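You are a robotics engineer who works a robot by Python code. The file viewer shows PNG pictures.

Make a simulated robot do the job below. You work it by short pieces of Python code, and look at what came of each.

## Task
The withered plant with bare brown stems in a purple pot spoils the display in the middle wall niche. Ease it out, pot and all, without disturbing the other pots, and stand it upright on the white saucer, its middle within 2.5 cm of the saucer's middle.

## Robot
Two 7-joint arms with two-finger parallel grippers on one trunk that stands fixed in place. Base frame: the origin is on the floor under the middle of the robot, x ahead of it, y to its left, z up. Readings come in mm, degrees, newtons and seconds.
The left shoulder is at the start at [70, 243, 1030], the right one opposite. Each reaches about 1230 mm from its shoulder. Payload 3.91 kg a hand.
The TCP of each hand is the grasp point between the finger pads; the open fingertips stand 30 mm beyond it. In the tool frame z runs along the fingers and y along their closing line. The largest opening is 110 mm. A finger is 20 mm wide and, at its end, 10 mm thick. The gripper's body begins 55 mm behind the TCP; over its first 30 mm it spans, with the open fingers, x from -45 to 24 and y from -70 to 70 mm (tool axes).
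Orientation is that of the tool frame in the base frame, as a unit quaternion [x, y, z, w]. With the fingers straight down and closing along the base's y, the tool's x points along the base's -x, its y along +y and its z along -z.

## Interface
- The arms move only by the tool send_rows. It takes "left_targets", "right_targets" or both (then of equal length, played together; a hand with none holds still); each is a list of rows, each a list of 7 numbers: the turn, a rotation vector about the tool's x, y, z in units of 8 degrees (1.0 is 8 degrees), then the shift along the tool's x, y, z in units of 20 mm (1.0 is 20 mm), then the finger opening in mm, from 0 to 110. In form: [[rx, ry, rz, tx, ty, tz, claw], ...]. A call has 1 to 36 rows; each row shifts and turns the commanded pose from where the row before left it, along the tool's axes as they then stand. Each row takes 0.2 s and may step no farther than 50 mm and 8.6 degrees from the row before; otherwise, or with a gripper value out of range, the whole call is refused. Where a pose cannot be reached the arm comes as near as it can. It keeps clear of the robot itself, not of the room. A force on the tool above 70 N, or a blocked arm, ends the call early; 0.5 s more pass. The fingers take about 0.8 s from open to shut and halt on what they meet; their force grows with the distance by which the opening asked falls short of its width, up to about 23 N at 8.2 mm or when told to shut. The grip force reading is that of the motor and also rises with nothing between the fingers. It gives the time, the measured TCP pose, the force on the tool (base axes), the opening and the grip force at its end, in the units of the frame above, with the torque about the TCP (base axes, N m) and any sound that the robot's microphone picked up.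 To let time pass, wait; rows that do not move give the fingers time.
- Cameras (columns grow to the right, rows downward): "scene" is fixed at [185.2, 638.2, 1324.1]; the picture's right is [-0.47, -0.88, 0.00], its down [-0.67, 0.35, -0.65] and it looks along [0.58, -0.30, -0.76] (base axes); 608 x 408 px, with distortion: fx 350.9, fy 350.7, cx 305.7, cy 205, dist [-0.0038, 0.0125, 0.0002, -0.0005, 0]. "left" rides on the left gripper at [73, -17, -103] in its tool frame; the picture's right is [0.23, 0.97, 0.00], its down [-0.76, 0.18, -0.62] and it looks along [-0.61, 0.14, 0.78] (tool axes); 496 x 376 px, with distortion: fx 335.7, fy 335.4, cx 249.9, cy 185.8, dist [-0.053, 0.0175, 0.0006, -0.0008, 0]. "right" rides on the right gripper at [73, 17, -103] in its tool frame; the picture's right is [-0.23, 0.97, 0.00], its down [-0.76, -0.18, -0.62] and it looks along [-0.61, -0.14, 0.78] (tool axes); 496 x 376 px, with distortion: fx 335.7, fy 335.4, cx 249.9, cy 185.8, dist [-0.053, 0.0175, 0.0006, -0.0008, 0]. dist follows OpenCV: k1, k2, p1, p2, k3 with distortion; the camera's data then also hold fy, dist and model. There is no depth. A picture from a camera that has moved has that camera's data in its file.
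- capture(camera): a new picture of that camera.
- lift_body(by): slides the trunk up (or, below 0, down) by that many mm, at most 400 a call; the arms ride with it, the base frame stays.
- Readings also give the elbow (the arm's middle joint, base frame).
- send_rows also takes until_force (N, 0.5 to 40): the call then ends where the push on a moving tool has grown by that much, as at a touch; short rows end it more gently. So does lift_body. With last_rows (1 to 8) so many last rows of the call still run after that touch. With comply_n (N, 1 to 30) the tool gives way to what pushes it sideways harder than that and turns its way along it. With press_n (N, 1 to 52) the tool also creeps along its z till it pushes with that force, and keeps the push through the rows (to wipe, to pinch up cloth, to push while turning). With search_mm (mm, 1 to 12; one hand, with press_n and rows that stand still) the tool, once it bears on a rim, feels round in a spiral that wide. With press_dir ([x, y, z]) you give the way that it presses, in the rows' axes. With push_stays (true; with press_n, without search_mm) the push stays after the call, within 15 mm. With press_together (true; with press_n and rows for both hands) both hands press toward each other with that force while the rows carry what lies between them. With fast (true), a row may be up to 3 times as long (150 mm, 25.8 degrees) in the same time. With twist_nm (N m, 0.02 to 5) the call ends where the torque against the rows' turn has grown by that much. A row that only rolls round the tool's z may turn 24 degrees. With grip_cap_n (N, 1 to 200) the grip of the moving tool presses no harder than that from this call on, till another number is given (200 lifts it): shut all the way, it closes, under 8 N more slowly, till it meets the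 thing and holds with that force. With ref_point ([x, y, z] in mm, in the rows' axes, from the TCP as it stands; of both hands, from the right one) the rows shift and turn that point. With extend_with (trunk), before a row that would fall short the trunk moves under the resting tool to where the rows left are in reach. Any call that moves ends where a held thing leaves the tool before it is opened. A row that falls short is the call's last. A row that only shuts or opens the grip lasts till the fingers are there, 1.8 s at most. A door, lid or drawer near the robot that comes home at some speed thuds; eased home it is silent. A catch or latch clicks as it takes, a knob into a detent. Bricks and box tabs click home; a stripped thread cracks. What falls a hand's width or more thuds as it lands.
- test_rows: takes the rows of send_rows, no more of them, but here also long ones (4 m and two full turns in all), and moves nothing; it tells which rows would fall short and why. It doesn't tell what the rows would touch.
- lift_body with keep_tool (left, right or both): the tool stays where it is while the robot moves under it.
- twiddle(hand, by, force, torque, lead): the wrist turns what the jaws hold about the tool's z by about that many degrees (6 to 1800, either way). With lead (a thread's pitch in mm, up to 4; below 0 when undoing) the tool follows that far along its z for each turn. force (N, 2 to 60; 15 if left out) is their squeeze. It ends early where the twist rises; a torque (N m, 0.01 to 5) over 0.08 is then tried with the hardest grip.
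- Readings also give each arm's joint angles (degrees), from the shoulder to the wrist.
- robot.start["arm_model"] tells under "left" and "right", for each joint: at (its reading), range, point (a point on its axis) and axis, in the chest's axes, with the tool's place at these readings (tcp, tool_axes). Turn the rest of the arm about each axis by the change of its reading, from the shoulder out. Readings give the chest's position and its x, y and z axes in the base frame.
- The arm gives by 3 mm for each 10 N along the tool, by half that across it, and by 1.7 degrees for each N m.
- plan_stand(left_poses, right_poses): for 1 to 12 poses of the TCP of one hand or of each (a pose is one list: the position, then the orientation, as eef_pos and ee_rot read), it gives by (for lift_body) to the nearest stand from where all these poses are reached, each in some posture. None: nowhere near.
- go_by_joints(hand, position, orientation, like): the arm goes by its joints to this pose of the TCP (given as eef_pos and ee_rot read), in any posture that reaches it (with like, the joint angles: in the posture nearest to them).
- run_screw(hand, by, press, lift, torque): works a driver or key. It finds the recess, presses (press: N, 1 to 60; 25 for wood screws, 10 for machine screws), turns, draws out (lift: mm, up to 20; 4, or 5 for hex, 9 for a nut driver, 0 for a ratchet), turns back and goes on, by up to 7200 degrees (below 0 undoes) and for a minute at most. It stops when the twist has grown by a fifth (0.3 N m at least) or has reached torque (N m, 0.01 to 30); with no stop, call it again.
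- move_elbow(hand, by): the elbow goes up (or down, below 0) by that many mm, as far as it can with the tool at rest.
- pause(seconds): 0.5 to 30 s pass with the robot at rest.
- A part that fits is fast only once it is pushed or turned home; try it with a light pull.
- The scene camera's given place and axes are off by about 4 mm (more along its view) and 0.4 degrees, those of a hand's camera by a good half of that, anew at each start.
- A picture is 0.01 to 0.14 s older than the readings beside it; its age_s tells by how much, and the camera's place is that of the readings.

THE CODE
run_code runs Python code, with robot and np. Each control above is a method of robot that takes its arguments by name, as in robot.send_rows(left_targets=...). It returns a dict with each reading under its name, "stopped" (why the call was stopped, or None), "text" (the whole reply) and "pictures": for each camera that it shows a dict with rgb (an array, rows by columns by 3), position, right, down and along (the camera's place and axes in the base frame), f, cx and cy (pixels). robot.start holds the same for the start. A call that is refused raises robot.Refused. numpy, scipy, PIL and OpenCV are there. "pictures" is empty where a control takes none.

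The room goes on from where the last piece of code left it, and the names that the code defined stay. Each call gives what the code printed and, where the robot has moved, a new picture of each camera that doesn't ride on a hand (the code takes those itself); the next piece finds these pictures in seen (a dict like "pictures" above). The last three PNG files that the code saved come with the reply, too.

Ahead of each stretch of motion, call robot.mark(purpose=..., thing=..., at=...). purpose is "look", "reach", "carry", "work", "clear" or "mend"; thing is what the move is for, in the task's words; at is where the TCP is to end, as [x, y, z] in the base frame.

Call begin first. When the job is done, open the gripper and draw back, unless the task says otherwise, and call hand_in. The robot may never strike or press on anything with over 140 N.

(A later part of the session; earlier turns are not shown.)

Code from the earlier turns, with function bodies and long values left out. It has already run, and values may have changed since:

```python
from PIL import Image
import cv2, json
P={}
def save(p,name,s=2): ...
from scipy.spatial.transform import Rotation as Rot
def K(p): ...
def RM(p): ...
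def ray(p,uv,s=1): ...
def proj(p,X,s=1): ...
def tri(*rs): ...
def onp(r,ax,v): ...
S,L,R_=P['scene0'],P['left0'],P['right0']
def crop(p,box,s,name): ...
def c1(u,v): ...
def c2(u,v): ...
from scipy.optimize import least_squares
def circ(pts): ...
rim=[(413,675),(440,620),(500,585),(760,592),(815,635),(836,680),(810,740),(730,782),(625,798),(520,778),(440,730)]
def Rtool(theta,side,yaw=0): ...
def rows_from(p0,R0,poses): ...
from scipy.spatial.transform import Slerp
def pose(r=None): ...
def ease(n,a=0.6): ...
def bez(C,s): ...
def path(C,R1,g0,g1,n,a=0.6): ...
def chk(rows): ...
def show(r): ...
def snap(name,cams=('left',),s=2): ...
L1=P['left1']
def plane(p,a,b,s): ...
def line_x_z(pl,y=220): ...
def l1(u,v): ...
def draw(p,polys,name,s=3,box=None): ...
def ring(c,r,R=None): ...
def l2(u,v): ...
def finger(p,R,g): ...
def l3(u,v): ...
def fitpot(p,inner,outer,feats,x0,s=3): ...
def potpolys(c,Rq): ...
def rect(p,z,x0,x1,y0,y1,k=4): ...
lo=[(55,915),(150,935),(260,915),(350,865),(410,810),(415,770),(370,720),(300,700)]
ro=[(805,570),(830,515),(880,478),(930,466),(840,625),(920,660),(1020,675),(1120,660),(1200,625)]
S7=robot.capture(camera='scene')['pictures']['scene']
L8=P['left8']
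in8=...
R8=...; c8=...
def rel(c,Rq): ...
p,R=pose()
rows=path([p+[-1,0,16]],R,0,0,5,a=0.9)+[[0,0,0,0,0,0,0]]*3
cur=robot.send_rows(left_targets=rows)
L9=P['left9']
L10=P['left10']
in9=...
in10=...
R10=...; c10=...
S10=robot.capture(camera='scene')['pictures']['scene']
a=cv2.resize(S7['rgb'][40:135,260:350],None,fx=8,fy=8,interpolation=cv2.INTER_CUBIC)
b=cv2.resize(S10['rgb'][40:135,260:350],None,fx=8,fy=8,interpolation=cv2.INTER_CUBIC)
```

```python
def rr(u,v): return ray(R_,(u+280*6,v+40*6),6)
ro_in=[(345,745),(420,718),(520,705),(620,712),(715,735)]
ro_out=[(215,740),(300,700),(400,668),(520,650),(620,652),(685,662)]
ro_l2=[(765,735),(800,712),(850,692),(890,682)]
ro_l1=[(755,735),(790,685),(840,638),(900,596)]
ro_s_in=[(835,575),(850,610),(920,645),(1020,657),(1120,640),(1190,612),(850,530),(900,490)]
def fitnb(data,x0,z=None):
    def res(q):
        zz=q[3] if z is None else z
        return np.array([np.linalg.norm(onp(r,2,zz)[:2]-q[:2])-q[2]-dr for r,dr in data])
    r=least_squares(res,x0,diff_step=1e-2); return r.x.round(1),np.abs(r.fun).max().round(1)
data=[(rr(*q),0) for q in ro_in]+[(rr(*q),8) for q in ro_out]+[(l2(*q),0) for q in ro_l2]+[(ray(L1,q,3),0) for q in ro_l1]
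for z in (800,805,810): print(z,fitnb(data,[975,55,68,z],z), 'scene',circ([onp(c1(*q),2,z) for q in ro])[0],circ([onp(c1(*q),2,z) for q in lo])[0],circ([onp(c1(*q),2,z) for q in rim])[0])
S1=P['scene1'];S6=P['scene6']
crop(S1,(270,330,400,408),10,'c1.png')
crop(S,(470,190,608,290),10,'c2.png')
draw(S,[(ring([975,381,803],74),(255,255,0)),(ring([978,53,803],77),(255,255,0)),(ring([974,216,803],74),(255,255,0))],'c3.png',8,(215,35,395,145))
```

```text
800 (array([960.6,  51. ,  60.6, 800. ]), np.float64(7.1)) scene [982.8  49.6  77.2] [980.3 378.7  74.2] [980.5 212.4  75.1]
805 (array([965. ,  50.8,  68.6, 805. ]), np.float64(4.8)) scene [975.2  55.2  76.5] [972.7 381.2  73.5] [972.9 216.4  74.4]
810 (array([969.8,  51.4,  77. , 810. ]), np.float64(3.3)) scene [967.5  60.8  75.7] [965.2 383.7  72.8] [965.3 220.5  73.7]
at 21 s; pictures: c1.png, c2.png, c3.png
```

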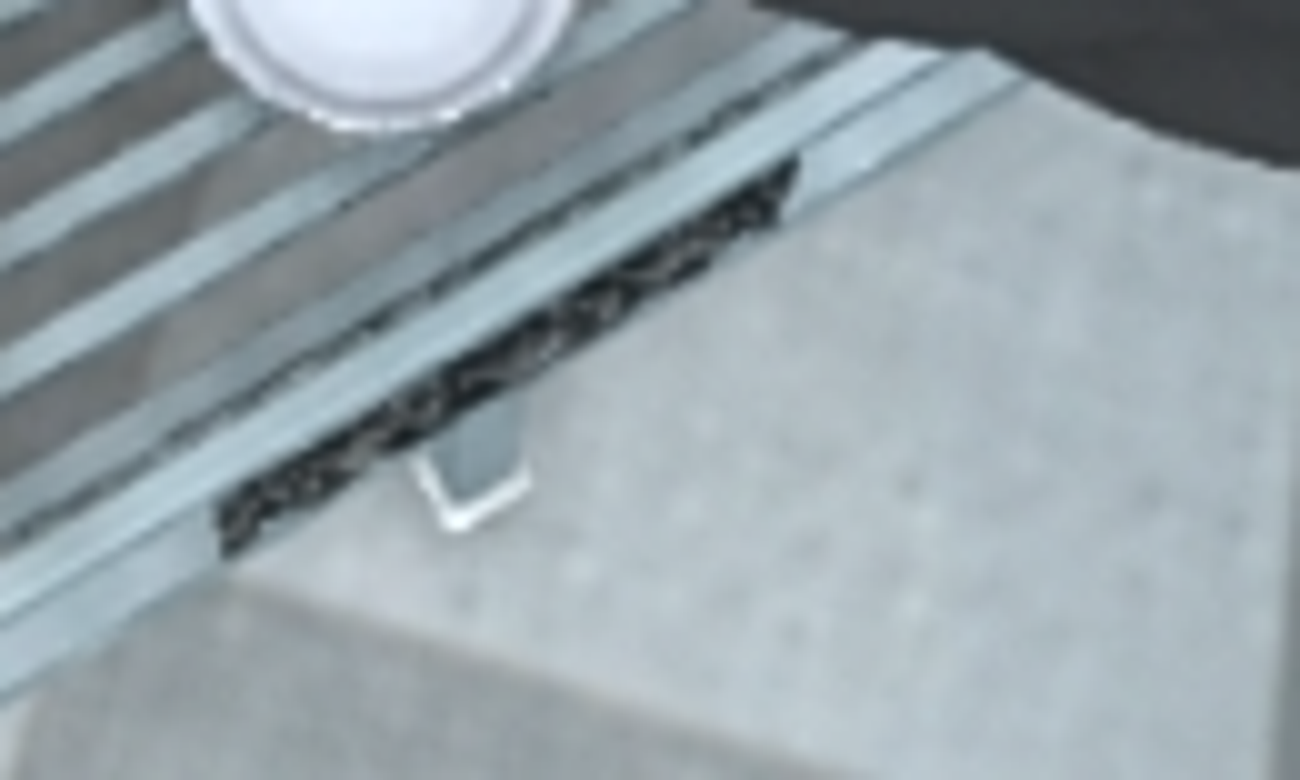

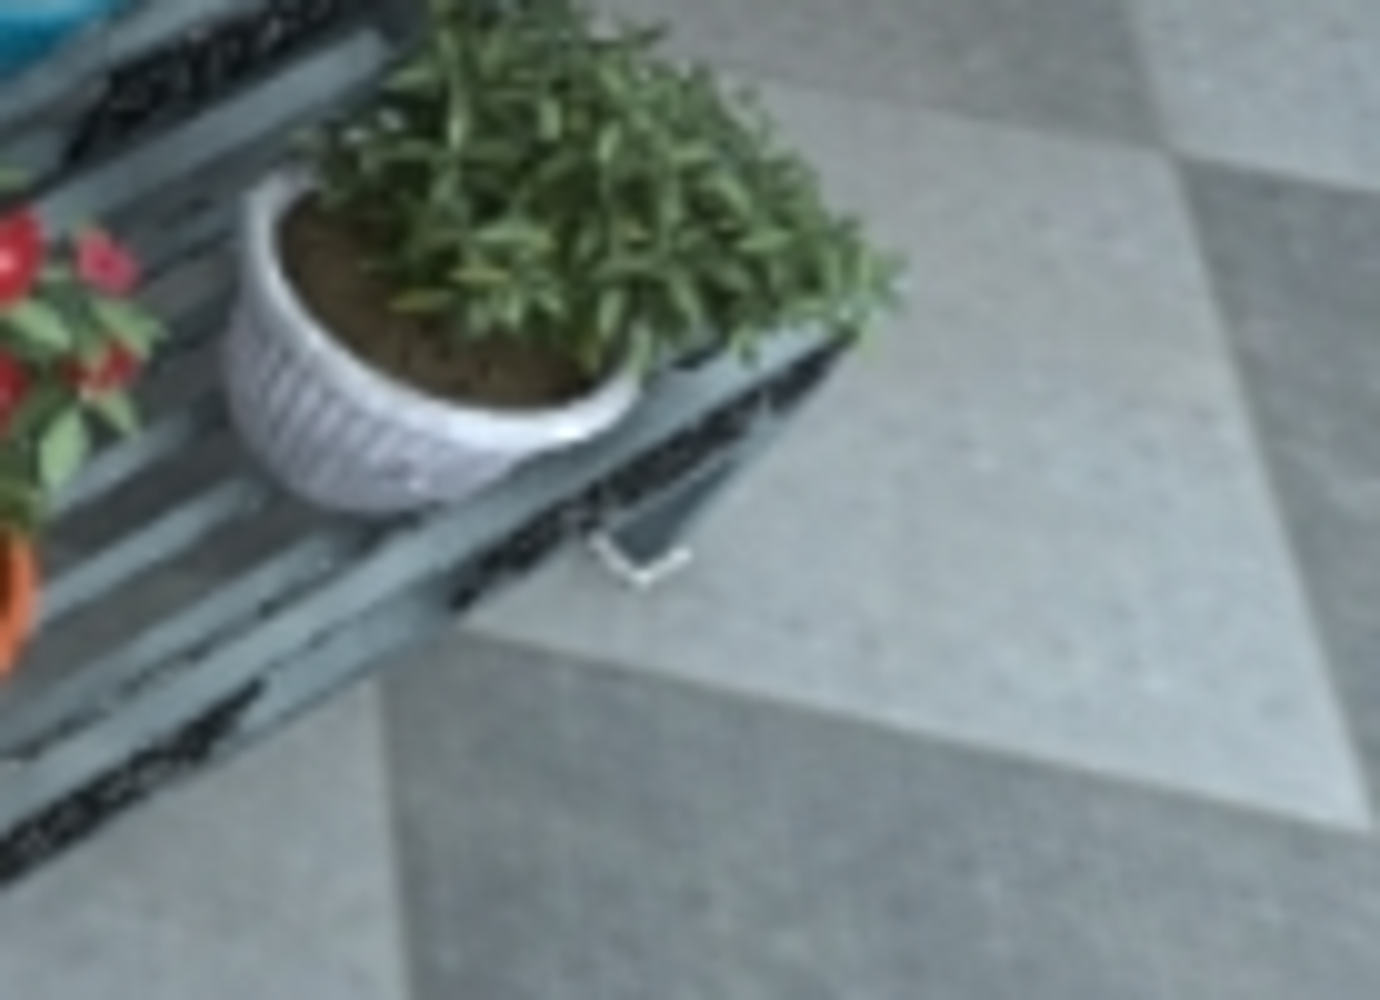

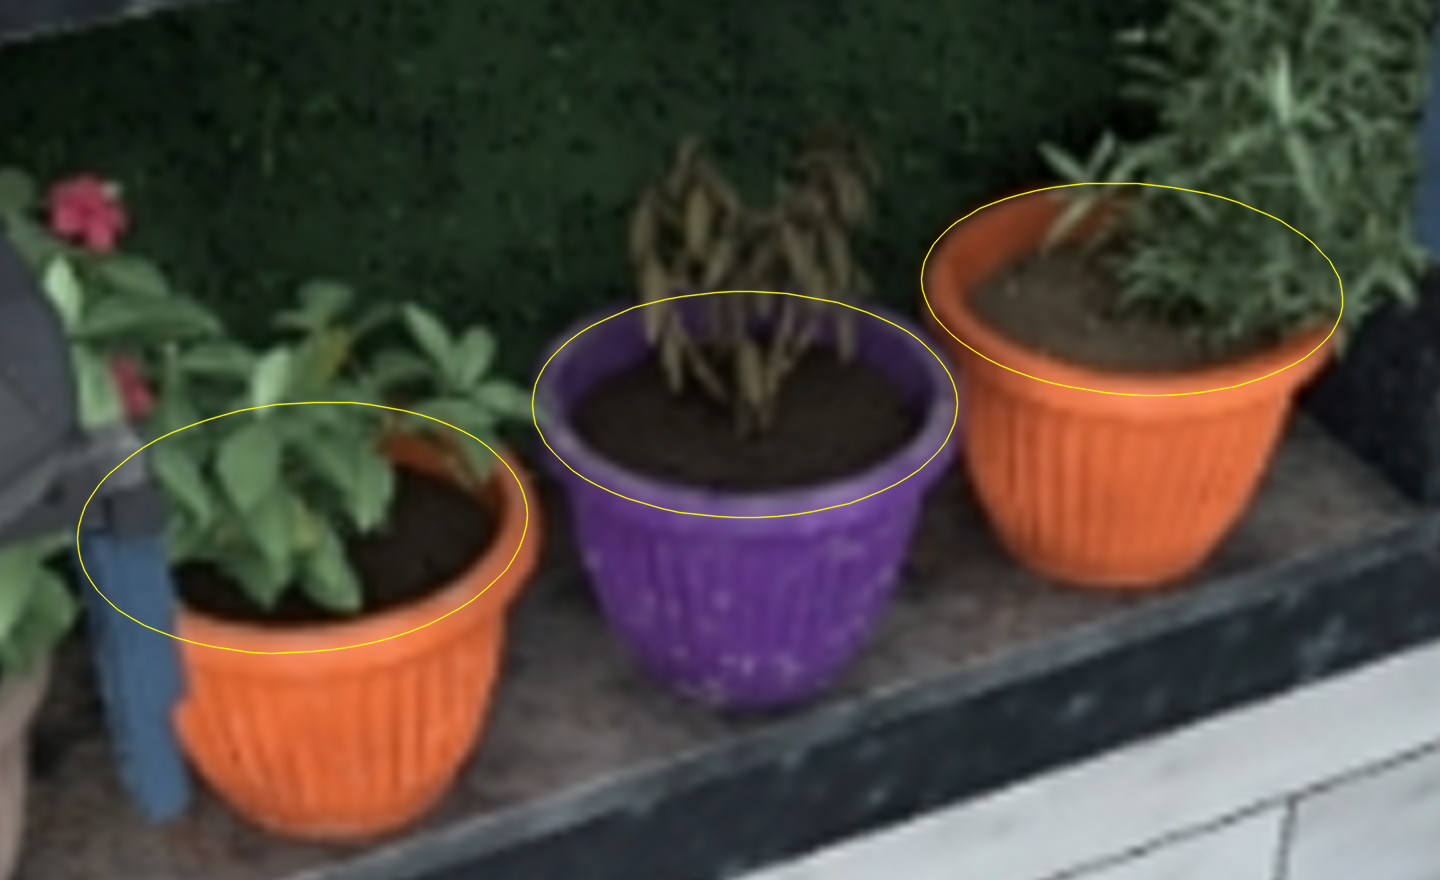

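```python
def s1(u,v): return ray(S1,(u+2700,v+3300),10)
def s2(u,v): return ray(S,(u+4700,v+1900),10)
f=onp(s1(462,500),2,3); print('foot',f, 'foot2',onp(s2(645,565),2,3))
print('rail top front',onp(s1(500,335),0,f[0]),'lower edge',onp(s1(500,410),0,f[0]),'corner',onp(s2(860,322),0,onp(s2(645,565),2,3)[0]))
Z=np.array([0,0,1.])
def side_grip(c,psi,sgn,theta,beta,cam_wall,depth=16.,gap=13.5,out=0.):
    ps,th,be=np.radians([psi,theta,beta])
    er=np.array([-np.cos(ps),sgn*np.sin(ps),0]); t=np.array([-np.sin(ps),-sgn*np.cos(ps),0])
    w=np.cos(th)*Z+np.sin(th)*er; n=np.cos(th)*er-np.sin(th)*Z
    u=np.cos(be)*w+np.sin(be)*t; z=-u
    y=n; x=np.cross(y,z)
    if (x[0]>0)!=cam_wall: x,y=-x,-y
    A=np.array(c,float)+er*66.5; M=A+n*(gap/2+out)
    # length of the centre line below A so that the inner pad's lower corner is `depth` under the rim
    Lc=(depth/np.cos(th)-10*np.sin(be))/np.cos(be)
    M=M+t*5*np.tan(be)
    return M+z*(Lc-29),Rot.from_matrix(np.c_[x,y,z])
def boxpts(lo,hi,st=2.5):
    g=[np.linspace(a,b,max(2,int((b-a)/st)+1)) for a,b in zip(lo,hi)]
    X=np.stack(np.meshgrid(*g),-1).reshape(-1,3); m=np.any((X==np.array(lo))|(X==np.array(hi)),1); return X[m]
def handpts(p,R,g,camy):
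    F=[]
    for s in (1,-1):
        for z0,z1,th in ((5,29,10),(-55,5,16)):
            a,b=sorted([s*g/2,s*(g/2+th)]); F.append(boxpts((-10,a,z0),(10,b,z1),1.5))
    Bd=np.vstack([boxpts((-45,-70,-85),(24,70,-55),6),boxpts((-45,-55,-135),(35,55,-85),6),boxpts((53,camy-20,-125),(93,camy+20,-90),6)])
    return p+R.apply(np.vstack(F)),p+R.apply(Bd),p+R.apply([0,0,-190])
def d_rim(X,c):
    r=np.linalg.norm(X[:,:2]-c[:2],axis=1); dr=np.maximum(r-75,0); dz=np.maximum(np.maximum(X[:,2]-c[2],c[2]-12-X[:,2]),0); return np.hypot(dr,dz).min()
from scipy.spatial import cKDTree
NL=np.array([967,379,803.]);NR=np.array([969,55,803.])
cp=np.array([935,223,803.])
for pl,pr,th,be in [(70,80,20,20),(72,82,15,20),(72,82,18,20),(75,85,15,20),(68,80,18,20)]:
    a=side_grip(cp,pl,1,th,be,True,out=-2);b=side_grip(cp,pr,-1,th,be+2,False,out=-2)
    Fa,Ba,Wa=handpts(*a,22,-17);Fb,Bb,Wb=handpts(*b,22,17)
    print(pl,pr,th,be,'nb',d_rim(Fa,NL).round(1),d_rim(Fb,NR).round(1),d_rim(Ba,NL).round(1),d_rim(Bb,NR).round(1),'mutual',cKDTree(Ba).query(Bb)[0].min().round(1),'wrists',Wa.round(),Wb.round(),'top',Ba[Ba[:,0]>905][:,2].max().round())
```

```text
foot [467.4 449.6   3. ] foot2 [ 495.6 -692.     3. ]
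rail top front [467.4 440.3 172. ] lower edge [467.4 437.4  88.1] corner [ 495.6 -694.   179.8]
70 80 20 20 nb 11.6 8.4 46.2 38.5 mutual 19.6 wrists [821. 327. 982.] [834. 103. 980.] top 955.0
72 82 15 20 nb 8.3 7.7 52.1 44.4 mutual 12.1 wrists [829. 316. 988.] [840. 115. 986.] top 960.0
72 82 18 20 nb 8.8 6.6 47.5 39.7 mutual 18.7 wrists [826. 325. 985.] [839. 106. 982.] top 958.0
75 85 15 20 nb 5.0 5.5 49.4 41.5 mutual 17.5 wrists [834. 321. 988.] [846. 110. 986.] top 960.0
68 80 18 20 nb 13.6 8.8 51.2 41.7 mutual 13.1 wrists [820. 317. 985.] [835. 109. 982.] top 958.0
at 21 s; pictures: none, as the robot has not moved
```

```python
def hp(h,r=None):
    r=r or cur; return np.array(r[h+'_eef_pos'],float),Rot.from_quat(r[h+'_ee_rot'])
def moved(g,c0,c1,yaw=0):
    Ry=Rot.from_euler('z',yaw,degrees=True); return np.array(c1,float)+Ry.apply(g[0]-c0),Ry*g[1]
for lw in (True,False):
  for yaw in (0,15,30):
    a=side_grip(cp,72,1,19,20,lw);b=side_grip(cp,83,-1,19,22,False)
    rows={}
    for h,g in (('left',a),('right',b)):
        pre=(g[0]-g[1].apply([0,0,40]),g[1])
        seq=[pre,g]+[moved(g,cp,c,y) for c,y in [(cp+[0,0,18],0),([790,230,820],0),([640,380,640],yaw*.8),([591,416,480],yaw),([591,416,270],yaw)]]
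        rows[h+'_targets']=rows_from(*hp(h),[(q,R,20) for q,R in seq])
    print(lw,yaw,robot.test_rows(**rows)['text'])
```

```text
True 0 every row is in reach
True 15 every row is in reach
True 30 every row is in reach
False 0 every row is in reach
False 15 every row is in reach
False 30 every row is in reach
at 21 s; pictures: scene
```

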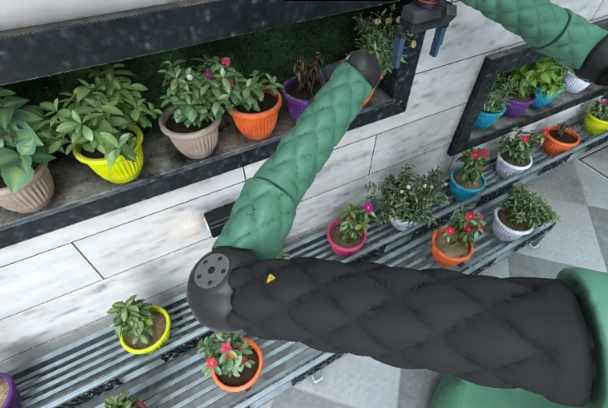

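```python
p,R=pose()
rows=path([p+[-7,-1.5,0],p+[-12,-2,-1],p+[-12,-2,-4.5]],R,0,0,6,a=0.7)+[[0,0,0,0,0,0,26]]
robot.mark(purpose='mend',thing='withered plant in the purple pot',at=list(p+[-12,-2,-4.5]))
cur=robot.send_rows(left_targets=rows); show(cur)
snap('11',('left',),3)
```

```text
stopped None
clock 22.4
left_eef_pos [852.4, 220.2, 809.2]
left_ee_rot [0.651, 0.654, 0.274, 0.272]
left_wrist_force [0.2, 0.0, -0.5]
left_torque [0.05, -0.01, 0.01]
left_finger_gap 26.4
left_gripper_force 0.1
left_joint angles [63.8, 48.1, -65.8, 112.1, 35.8, -76.1, -29.2]
left_elbow [420.7, 622.4, 875.1]
right_eef_pos [813.5, -7.3, 913.7]
chest position [10.6, 2.2, 1029.2]
>> left joints allow a turn about the tool's z of: [180.0, -270.0]
at 22 s; pictures: scene, left_11.png
```

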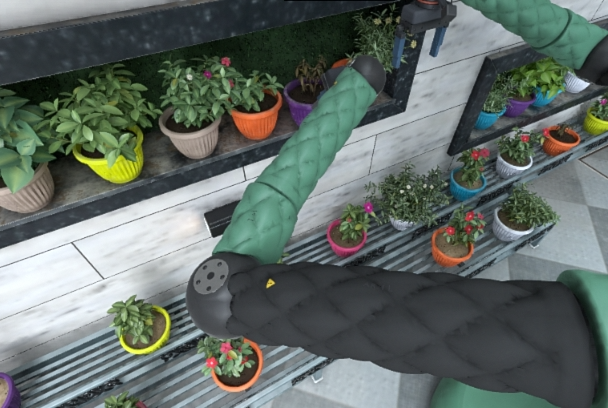

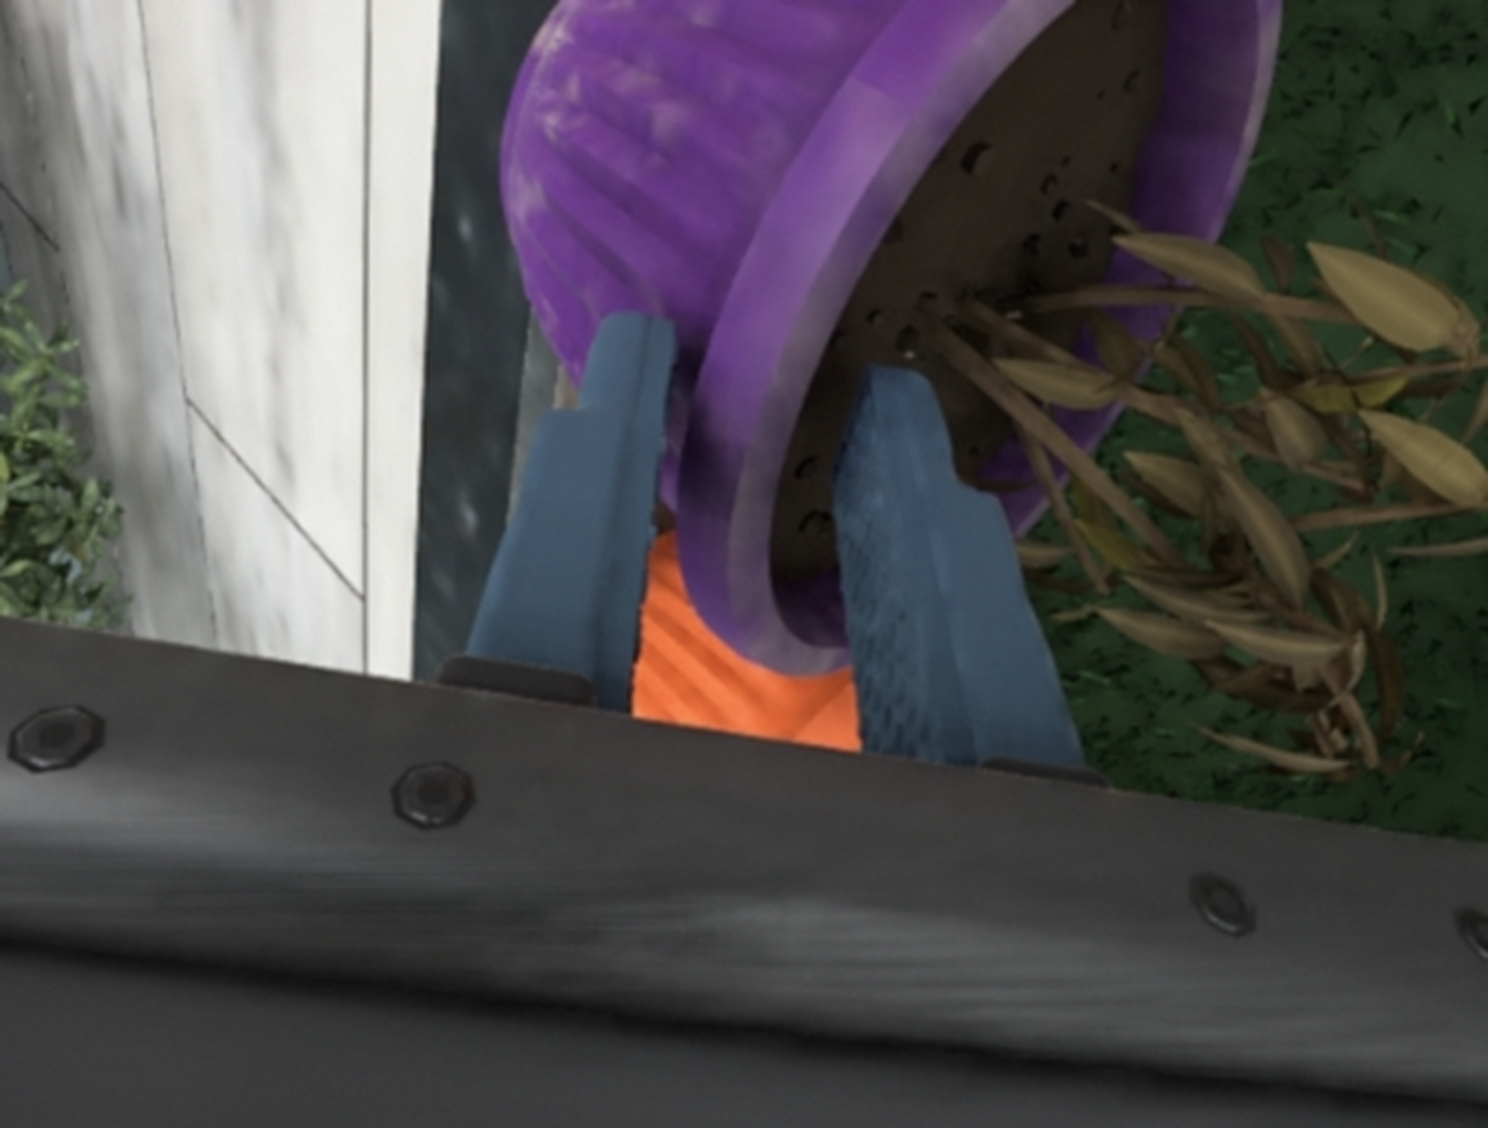

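```python
L11=P['left11']
in11=[(768,570),(778,480),(810,380),(855,280),(920,175),(990,88),(1060,20),(1080,2),(1258,10),(1250,100),(1222,195),(780,615),(820,645),(1025,520)]
c11,R11=fitpot(L11,in11,[(1282,20),(1265,115),(1232,200),(810,675)],{'peb':(976,160),'p2':(926,302),'p3':(907,338)},[937,220,803,0,0.0,0.15])
cp=np.array([c11[0]-1.5,c11[1]+1,803.])
GL=side_grip(cp,72,1,19,20,True,out=-1.5);GR=side_grip(cp,83,-1,19,22,False,out=-1.5)
preL=GL[0]-GL[1].apply([0,0,36]);preR=GR[0]-GR[1].apply([0,0,36])
print(cp,GL[0].round(1),GR[0].round(1),preL.round(1),preR.round(1))
pl,Rl=hp('left');pr,Rr=hp('right')
n=14; ss=ease(n,0.7)
sl=Slerp([0,1],Rot.concatenate([Rl,GL[1]]));sr=Slerp([0,1],Rot.concatenate([Rr,GR[1]]))
sm=lambda s,a,b:(lambda u:3*u*u-2*u**3)(np.clip((s-a)/(b-a),0,1))
CL=[pl,pl+[-38,0,50],[835,270,868],[880,295,868],preL]
CR=[pr,[800,60,900],[820,140,880],preR+[-15,-6,22],preR]
PL=[(bez(CL,s),sl(float(np.clip((s-0.08)/0.92,0,1))),26-4*s) for s in ss]
PR=[(bez(CR,s),sr(min(1,s)),110-88*sm(s,0,0.8)) for s in ss]
for a,b in zip(PL,PR):
    Fa,Ba,Wa=handpts(*a,-17);Fb,Bb,Wb=handpts(*b,17)
    def d_own(X):
        r=np.linalg.norm(X[:,:2]-cp[:2],axis=1); dr=np.maximum(np.maximum(r-75,66-r),0); dz=np.maximum(np.maximum(X[:,2]-803,791-X[:,2]),0); return np.hypot(dr,dz).min()
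    print(a[0].round(),b[0].round(),'own',d_own(Fa).round(1),d_own(Fb).round(1),'nb',d_rim(Fa,NL).round(),d_rim(Fb,NR).round(),'mut',cKDTree(Ba).query(Bb)[0].min().round(),'W',Wa.round(),Wb.round(),'top',[X[X[:,0]>900][:,2].max().round() if (X[:,0]>900).any() else 0 for X in (Ba,Bb)])
rowsL=rows_from(pl,Rl,PL);rowsR=rows_from(pr,Rr,PR);chk(rowsL);chk(rowsR)
print(robot.test_rows(left_targets=rowsL,right_targets=rowsR)['text'])
```

```text
centre [935.6 223.6 802.8] rot [ 0.5 -0.2 11.6] axis [-0.002 -0.008  1.   ] rms 1.5
[934.08024412 224.58430918 803.        ] [904.1 294.7 814.3] [917.3 150.1 814.3] [889.  301.4 846.3] [902.6 141.  845.8]
[848. 220. 815.] [812.   1. 912.] own 3.5 143.4 nb 95.0 108.0 mut 106.0 W [713. 220. 949.] [ 810.   -0. 1102.] top [0, 0]
[842. 222. 824.] [810.  15. 909.] own 5.2 134.0 nb 98.0 107.0 mut 93.0 W [707. 221. 957.] [ 805.   11. 1099.] top [0, 0]
[837. 226. 834.] [810.  33. 905.] own 10.5 122.4 nb 101.0 106.0 mut 78.0 W [704. 230. 969.] [ 799.   25. 1095.] top [0, 0]
[834. 232. 843.] [812.  53. 900.] own 17.5 109.4 nb 102.0 103.0 mut 62.0 W [704. 242. 981.] [ 795.   41. 1089.] top [0, 0]
[835. 241. 851.] [817.  74. 894.] own 23.7 95.6 nb 100.0 90.0 mut 47.0 W [708. 256. 992.] [ 793.   57. 1082.] top [0, 0]
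[839. 251. 857.] [825.  93. 888.] own 27.5 81.7 nb 92.0 78.0 mut 35.0 W [ 717.  272. 1002.] [ 794.   71. 1074.] top [0, 0]
[846. 263. 861.] [837. 110. 882.] own 29.1 68.4 nb 81.0 66.0 mut 28.0 W [ 730.  288. 1009.] [ 798.   83. 1066.] top [0, 0]
[854. 273. 862.] [850. 122. 876.] own 29.3 56.7 nb 67.0 56.0 mut 24.0 W [ 745.  303. 1015.] [ 804.   91. 1057.] top [0, 0]
[864. 283. 862.] [864. 130. 869.] own 28.4 46.0 nb 54.0 48.0 mut 23.0 W [ 761.  315. 1018.] [ 811.   95. 1048.] top [0, 0]
[873. 290. 860.] [877. 135. 863.] own 26.5 36.4 nb 43.0 39.0 mut 23.0 W [ 776.  324. 1020.] [ 817.   96. 1039.] top [0, np.float64(972.0)]
[880. 295. 856.] [888. 138. 858.] own 23.8 28.8 nb 34.0 31.0 mut 27.0 W [ 789.  330. 1019.] [ 822.   95. 1031.] top [np.float64(976.0), np.float64(976.0)]
[885. 299. 853.] [896. 139. 853.] own 21.2 23.7 nb 27.0 25.0 mut 32.0 W [ 799.  334. 1018.] [ 824.   94. 1023.] top [np.float64(992.0), np.float64(982.0)]
[888. 300. 849.] [900. 140. 849.] own 19.1 19.9 nb 22.0 20.0 mut 36.0 W [ 805.  336. 1016.] [ 825.   93. 1017.] top [np.float64(990.0), np.float64(984.0)]
[889. 301. 846.] [903. 141. 846.] own 17.9 17.4 nb 19.0 18.0 mut 38.0 W [ 809.  337. 1015.] [ 825.   93. 1012.] top [np.float64(988.0), np.float64(982.0)]
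max step 14.0 max turn 7.09
max step 22.2 max turn 2.95
every row is in reach
at 22 s; pictures: scene
```

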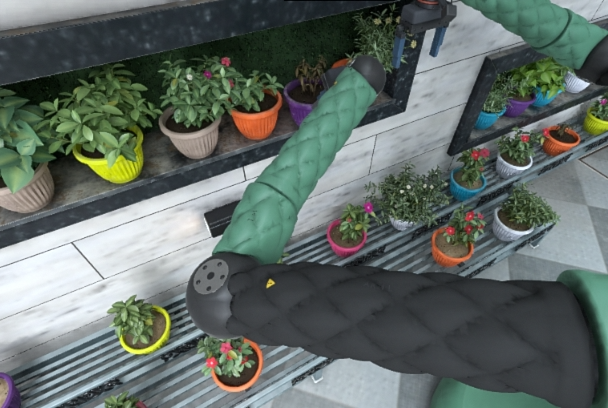

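```python
GL=side_grip(cp,72,1,19,25,True,out=-1.5);GR=side_grip(cp,83,-1,19,24,False,out=-1.5)
preL=GL[0]-GL[1].apply([0,0,30]);preR=GR[0]-GR[1].apply([0,0,30])
sl=Slerp([0,1],Rot.concatenate([Rl,GL[1]]));sr=Slerp([0,1],Rot.concatenate([Rr,GR[1]]))
CL=[pl,pl+[-38,0,48],[830,272,862],[872,296,860],preL]
CR=[pr,[800,58,900],[820,134,876],preR+[-15,-7,20],preR]
PL=[(bez(CL,s),sl(float(np.clip((s-0.08)/0.92,0,1))),26-4*s) for s in ss]
PR=[(bez(CR,s),sr(min(1,s)),110-88*sm(s,0,0.8)) for s in ss]
def d_top(X): return np.hypot(np.maximum(917-X[:,0],0),np.maximum(996-X[:,2],0)).min()
m=[]
for a,b in zip(PL,PR):
    Fa,Ba,Wa=handpts(*a,-17);Fb,Bb,Wb=handpts(*b,17)
    m.append([d_own(Fa),d_own(Fb),d_rim(Fa,NL),d_rim(Fb,NR),cKDTree(Ba).query(Bb)[0].min(),d_top(Ba),d_top(Bb)])
m=np.array(m);print(m.min(0).round(1),m[-1].round(1))
rowsL=rows_from(pl,Rl,PL);rowsR=rows_from(pr,Rr,PR);chk(rowsL);chk(rowsR)
t=robot.test_rows(left_targets=rowsL,right_targets=rowsR)['text'];print(t)
def show2(r):
    print('stopped',r['stopped'],'clock',r['clock'])
    for h in ('left','right'):
        print(h,*[f"{k}={r[h+'_'+k]}" for k in ['eef_pos','ee_rot','wrist_force','torque','finger_gap','gripper_force','joint angles','elbow']])
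    print('chest',r['chest position'])
    for l in r['text'].split('\n'):
        if not l.startswith(('left','right','clock','chest','trunk')): print('>>',l)
if t.strip()=='every row is in reach' and m.min(0)[4:].min()>14:
    robot.mark(purpose='reach',thing='withered plant in the purple pot',at=list(preL))
    cur=robot.send_rows(left_targets=rowsL,right_targets=rowsR); show2(cur); print(preL,preR)
    snap('12',('left','right'),3)
```

```text
[ 3.7 11.8 16.1 14.5 20.5 17.7 24.6] [11.6 11.8 16.1 14.5 32.1 17.7 25.6]
max step 13.4 max turn 6.95
max step 22.1 max turn 3.1
every row is in reach
stopped None clock 25.7
left eef_pos=[887.6, 299.2, 839.4] ee_rot=[0.946, 0.185, 0.235, 0.127] wrist_force=[-0.2, 0.0, -0.4] torque=[0.01, 0.03, -0.02] finger_gap=22.5 gripper_force=0.1 joint angles=[75.5, 53.4, -72.6, 101.1, 67.0, -69.9, -110.1] elbow=[412.3, 657.7, 952.2]
right eef_pos=[903.1, 144.2, 840.9] ee_rot=[0.096, 0.961, 0.143, 0.218] wrist_force=[-3.5, 0.9, 3.5] torque=[-0.3, -0.1, -0.28] finger_gap=22.6 gripper_force=0.0 joint angles=[75.9, 14.4, -72.3, 86.0, 55.2, -78.9, 78.9] elbow=[589.8, -341.3, 912.8]
chest [10.2, 2.7, 1031.1]
[887.59315792 298.58009448 839.84562138] [903.39488079 142.88817073 840.09921549]
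at 26 s; pictures: scene, left_12.png, right_12.png
```

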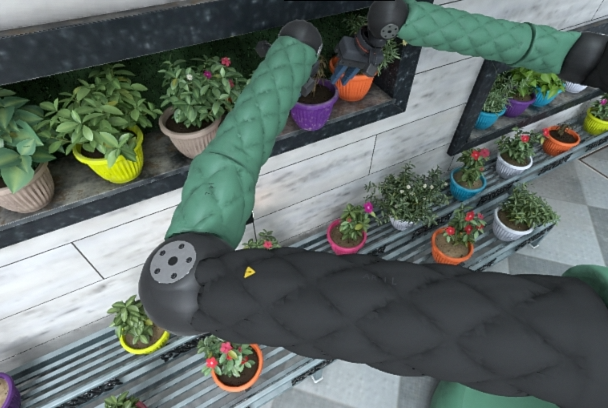

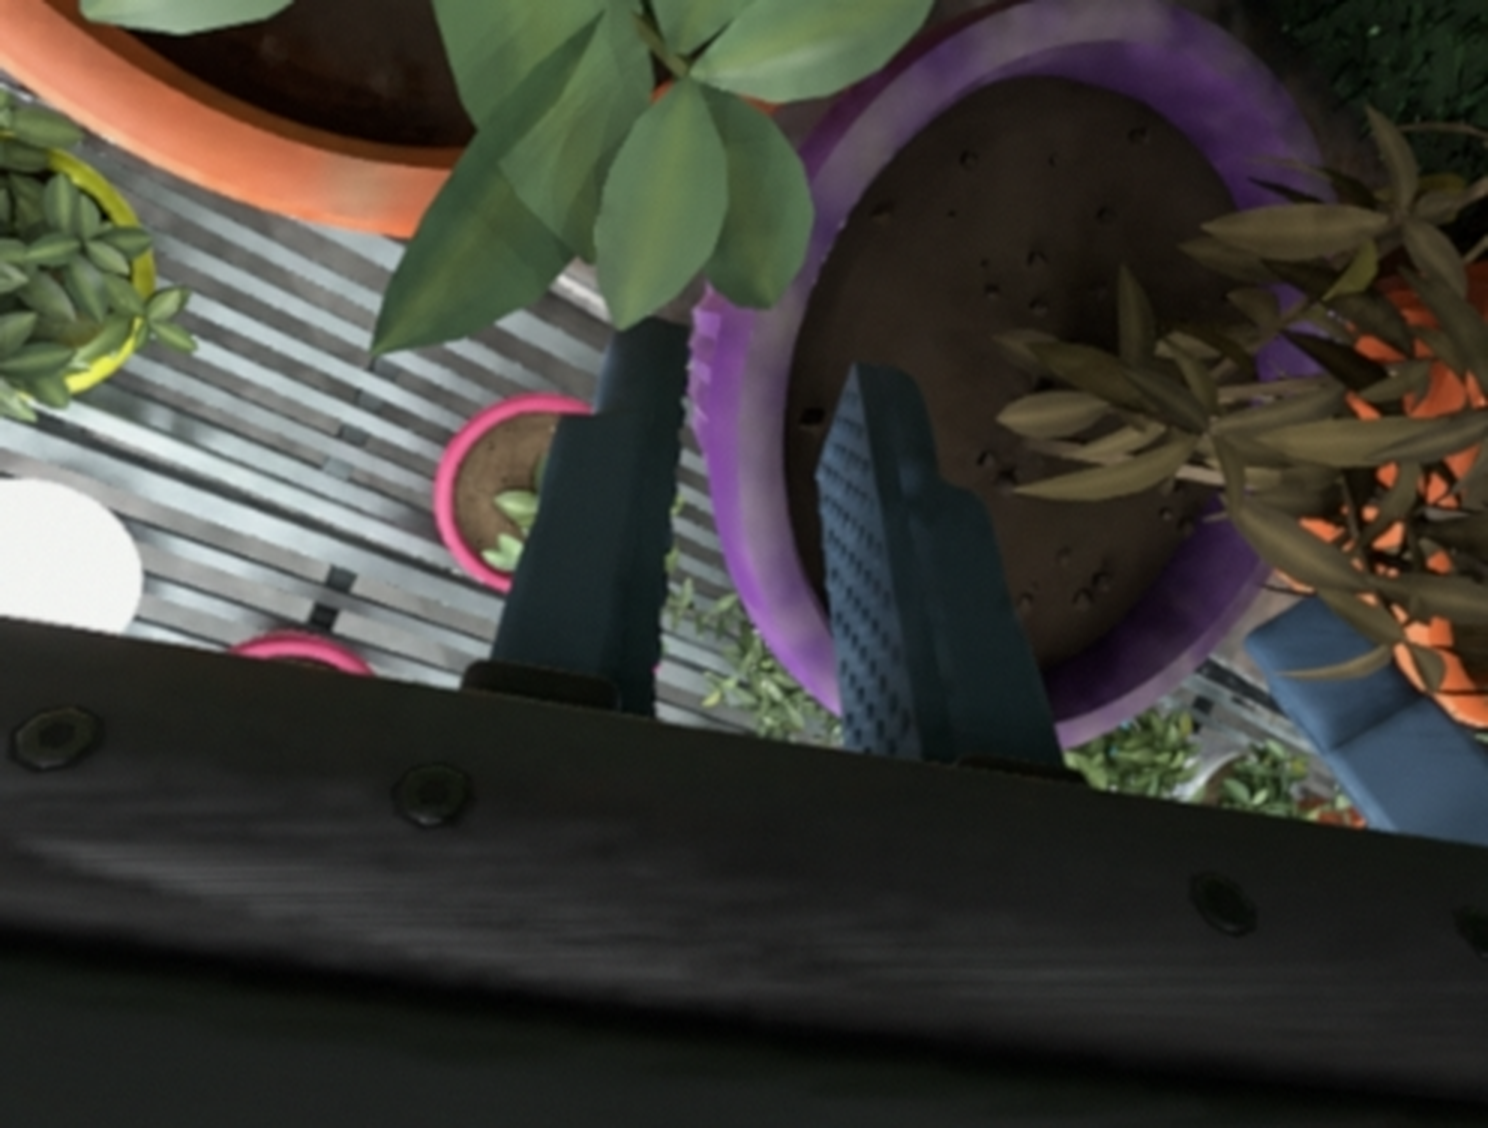

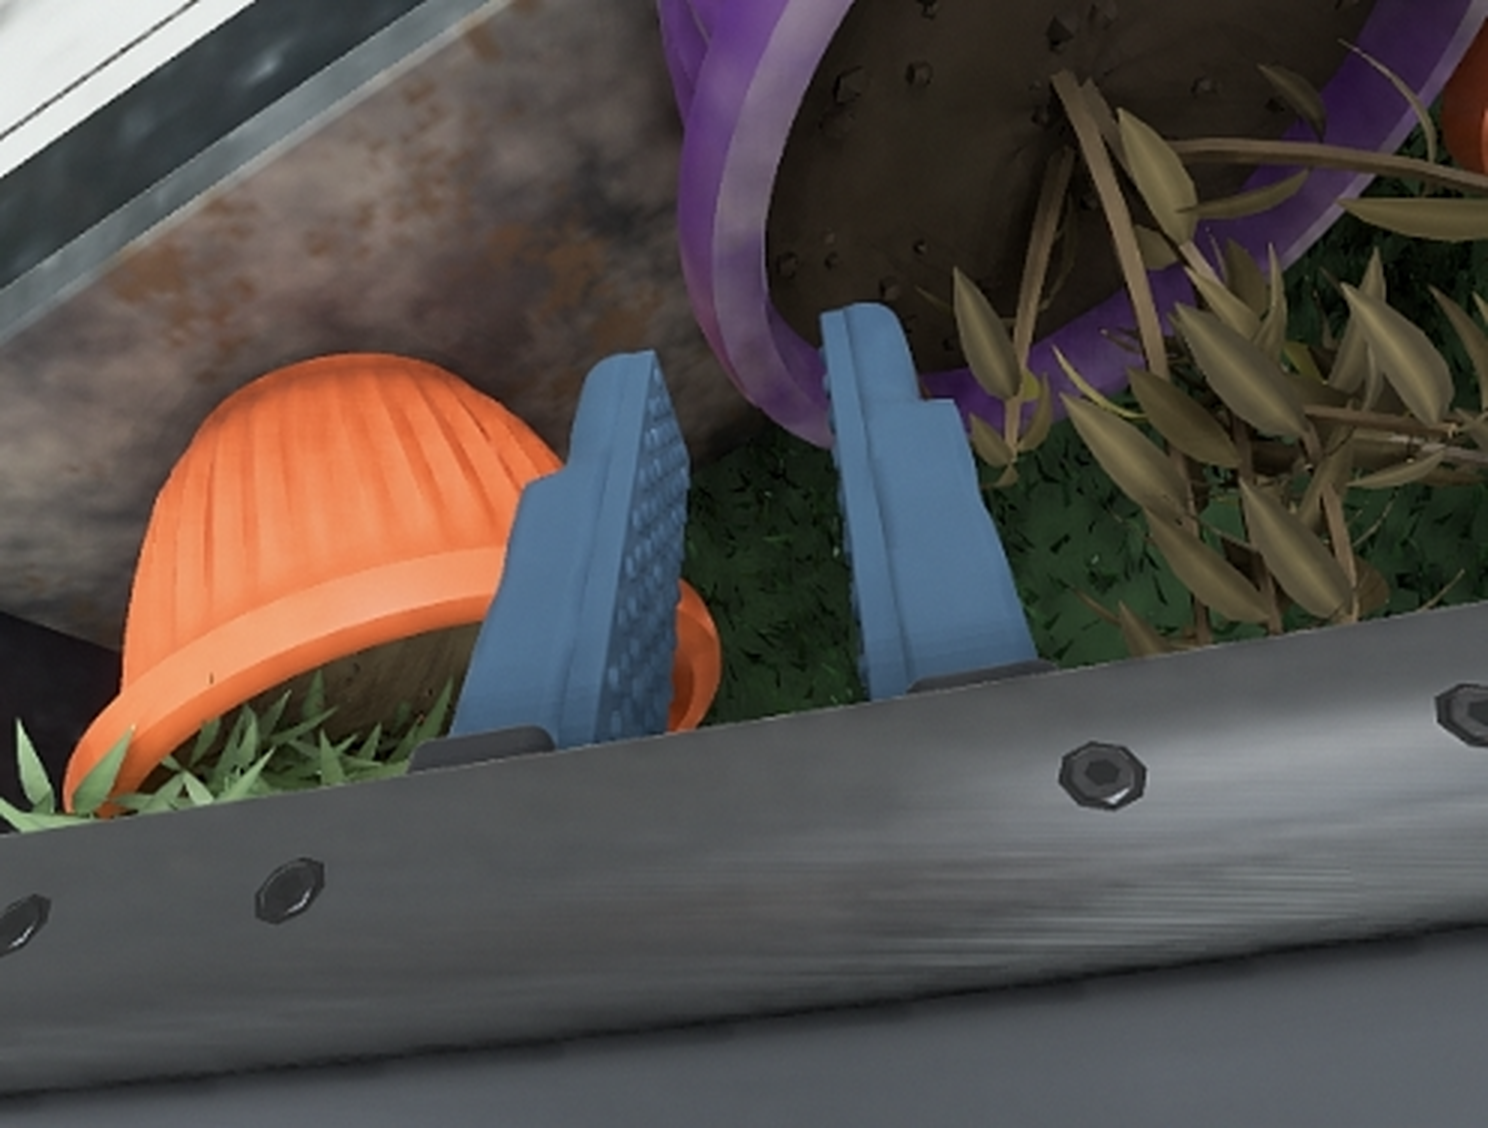

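```python
L12=P['left12'];R12=P['right12']
S12=robot.capture(camera='scene')['pictures']['scene']
f=lambda p:cv2.resize(p['rgb'][0:135,280:420],None,fx=6,fy=6,interpolation=cv2.INTER_CUBIC)
Image.fromarray(np.hstack([f(S),f(S12)])).save('c1.png')
I=Rot.identity()
draw(R12,potpolys(np.array([970,53,803.]),I)+potpolys(cp,I)+finger(*hp('right'),22.6),'c2.png',3)
draw(L12,potpolys(np.array([968,378,803.]),I)[:3]+potpolys(cp,I)[:3]+finger(*hp('left'),22.5),'c3.png',3)
F=np.array(cur['right_wrist_force']);T=np.array(cur['right_torque'])*1000
r0=np.cross(F,T)/(F@F);p,R=hp('right')
for k in (-40,0,20,40,60): X=r0+k*F/np.linalg.norm(F); print((p+X).round(),R.inv().apply(X).round())
print('F tool',R.inv().apply(F).round(1))
```

```text
[935.  57. 838.] [-48. -79.  -3.]
[907.  64. 865.] [-33. -67. -38.]
[893.  68. 879.] [-25. -61. -56.]
[879.  71. 893.] [-17. -55. -73.]
[865.  75. 907.] [ -9. -49. -90.]
F tool [ 2.   1.5 -4.4]
at 26 s; pictures: c1.png, c2.png, c3.png
```

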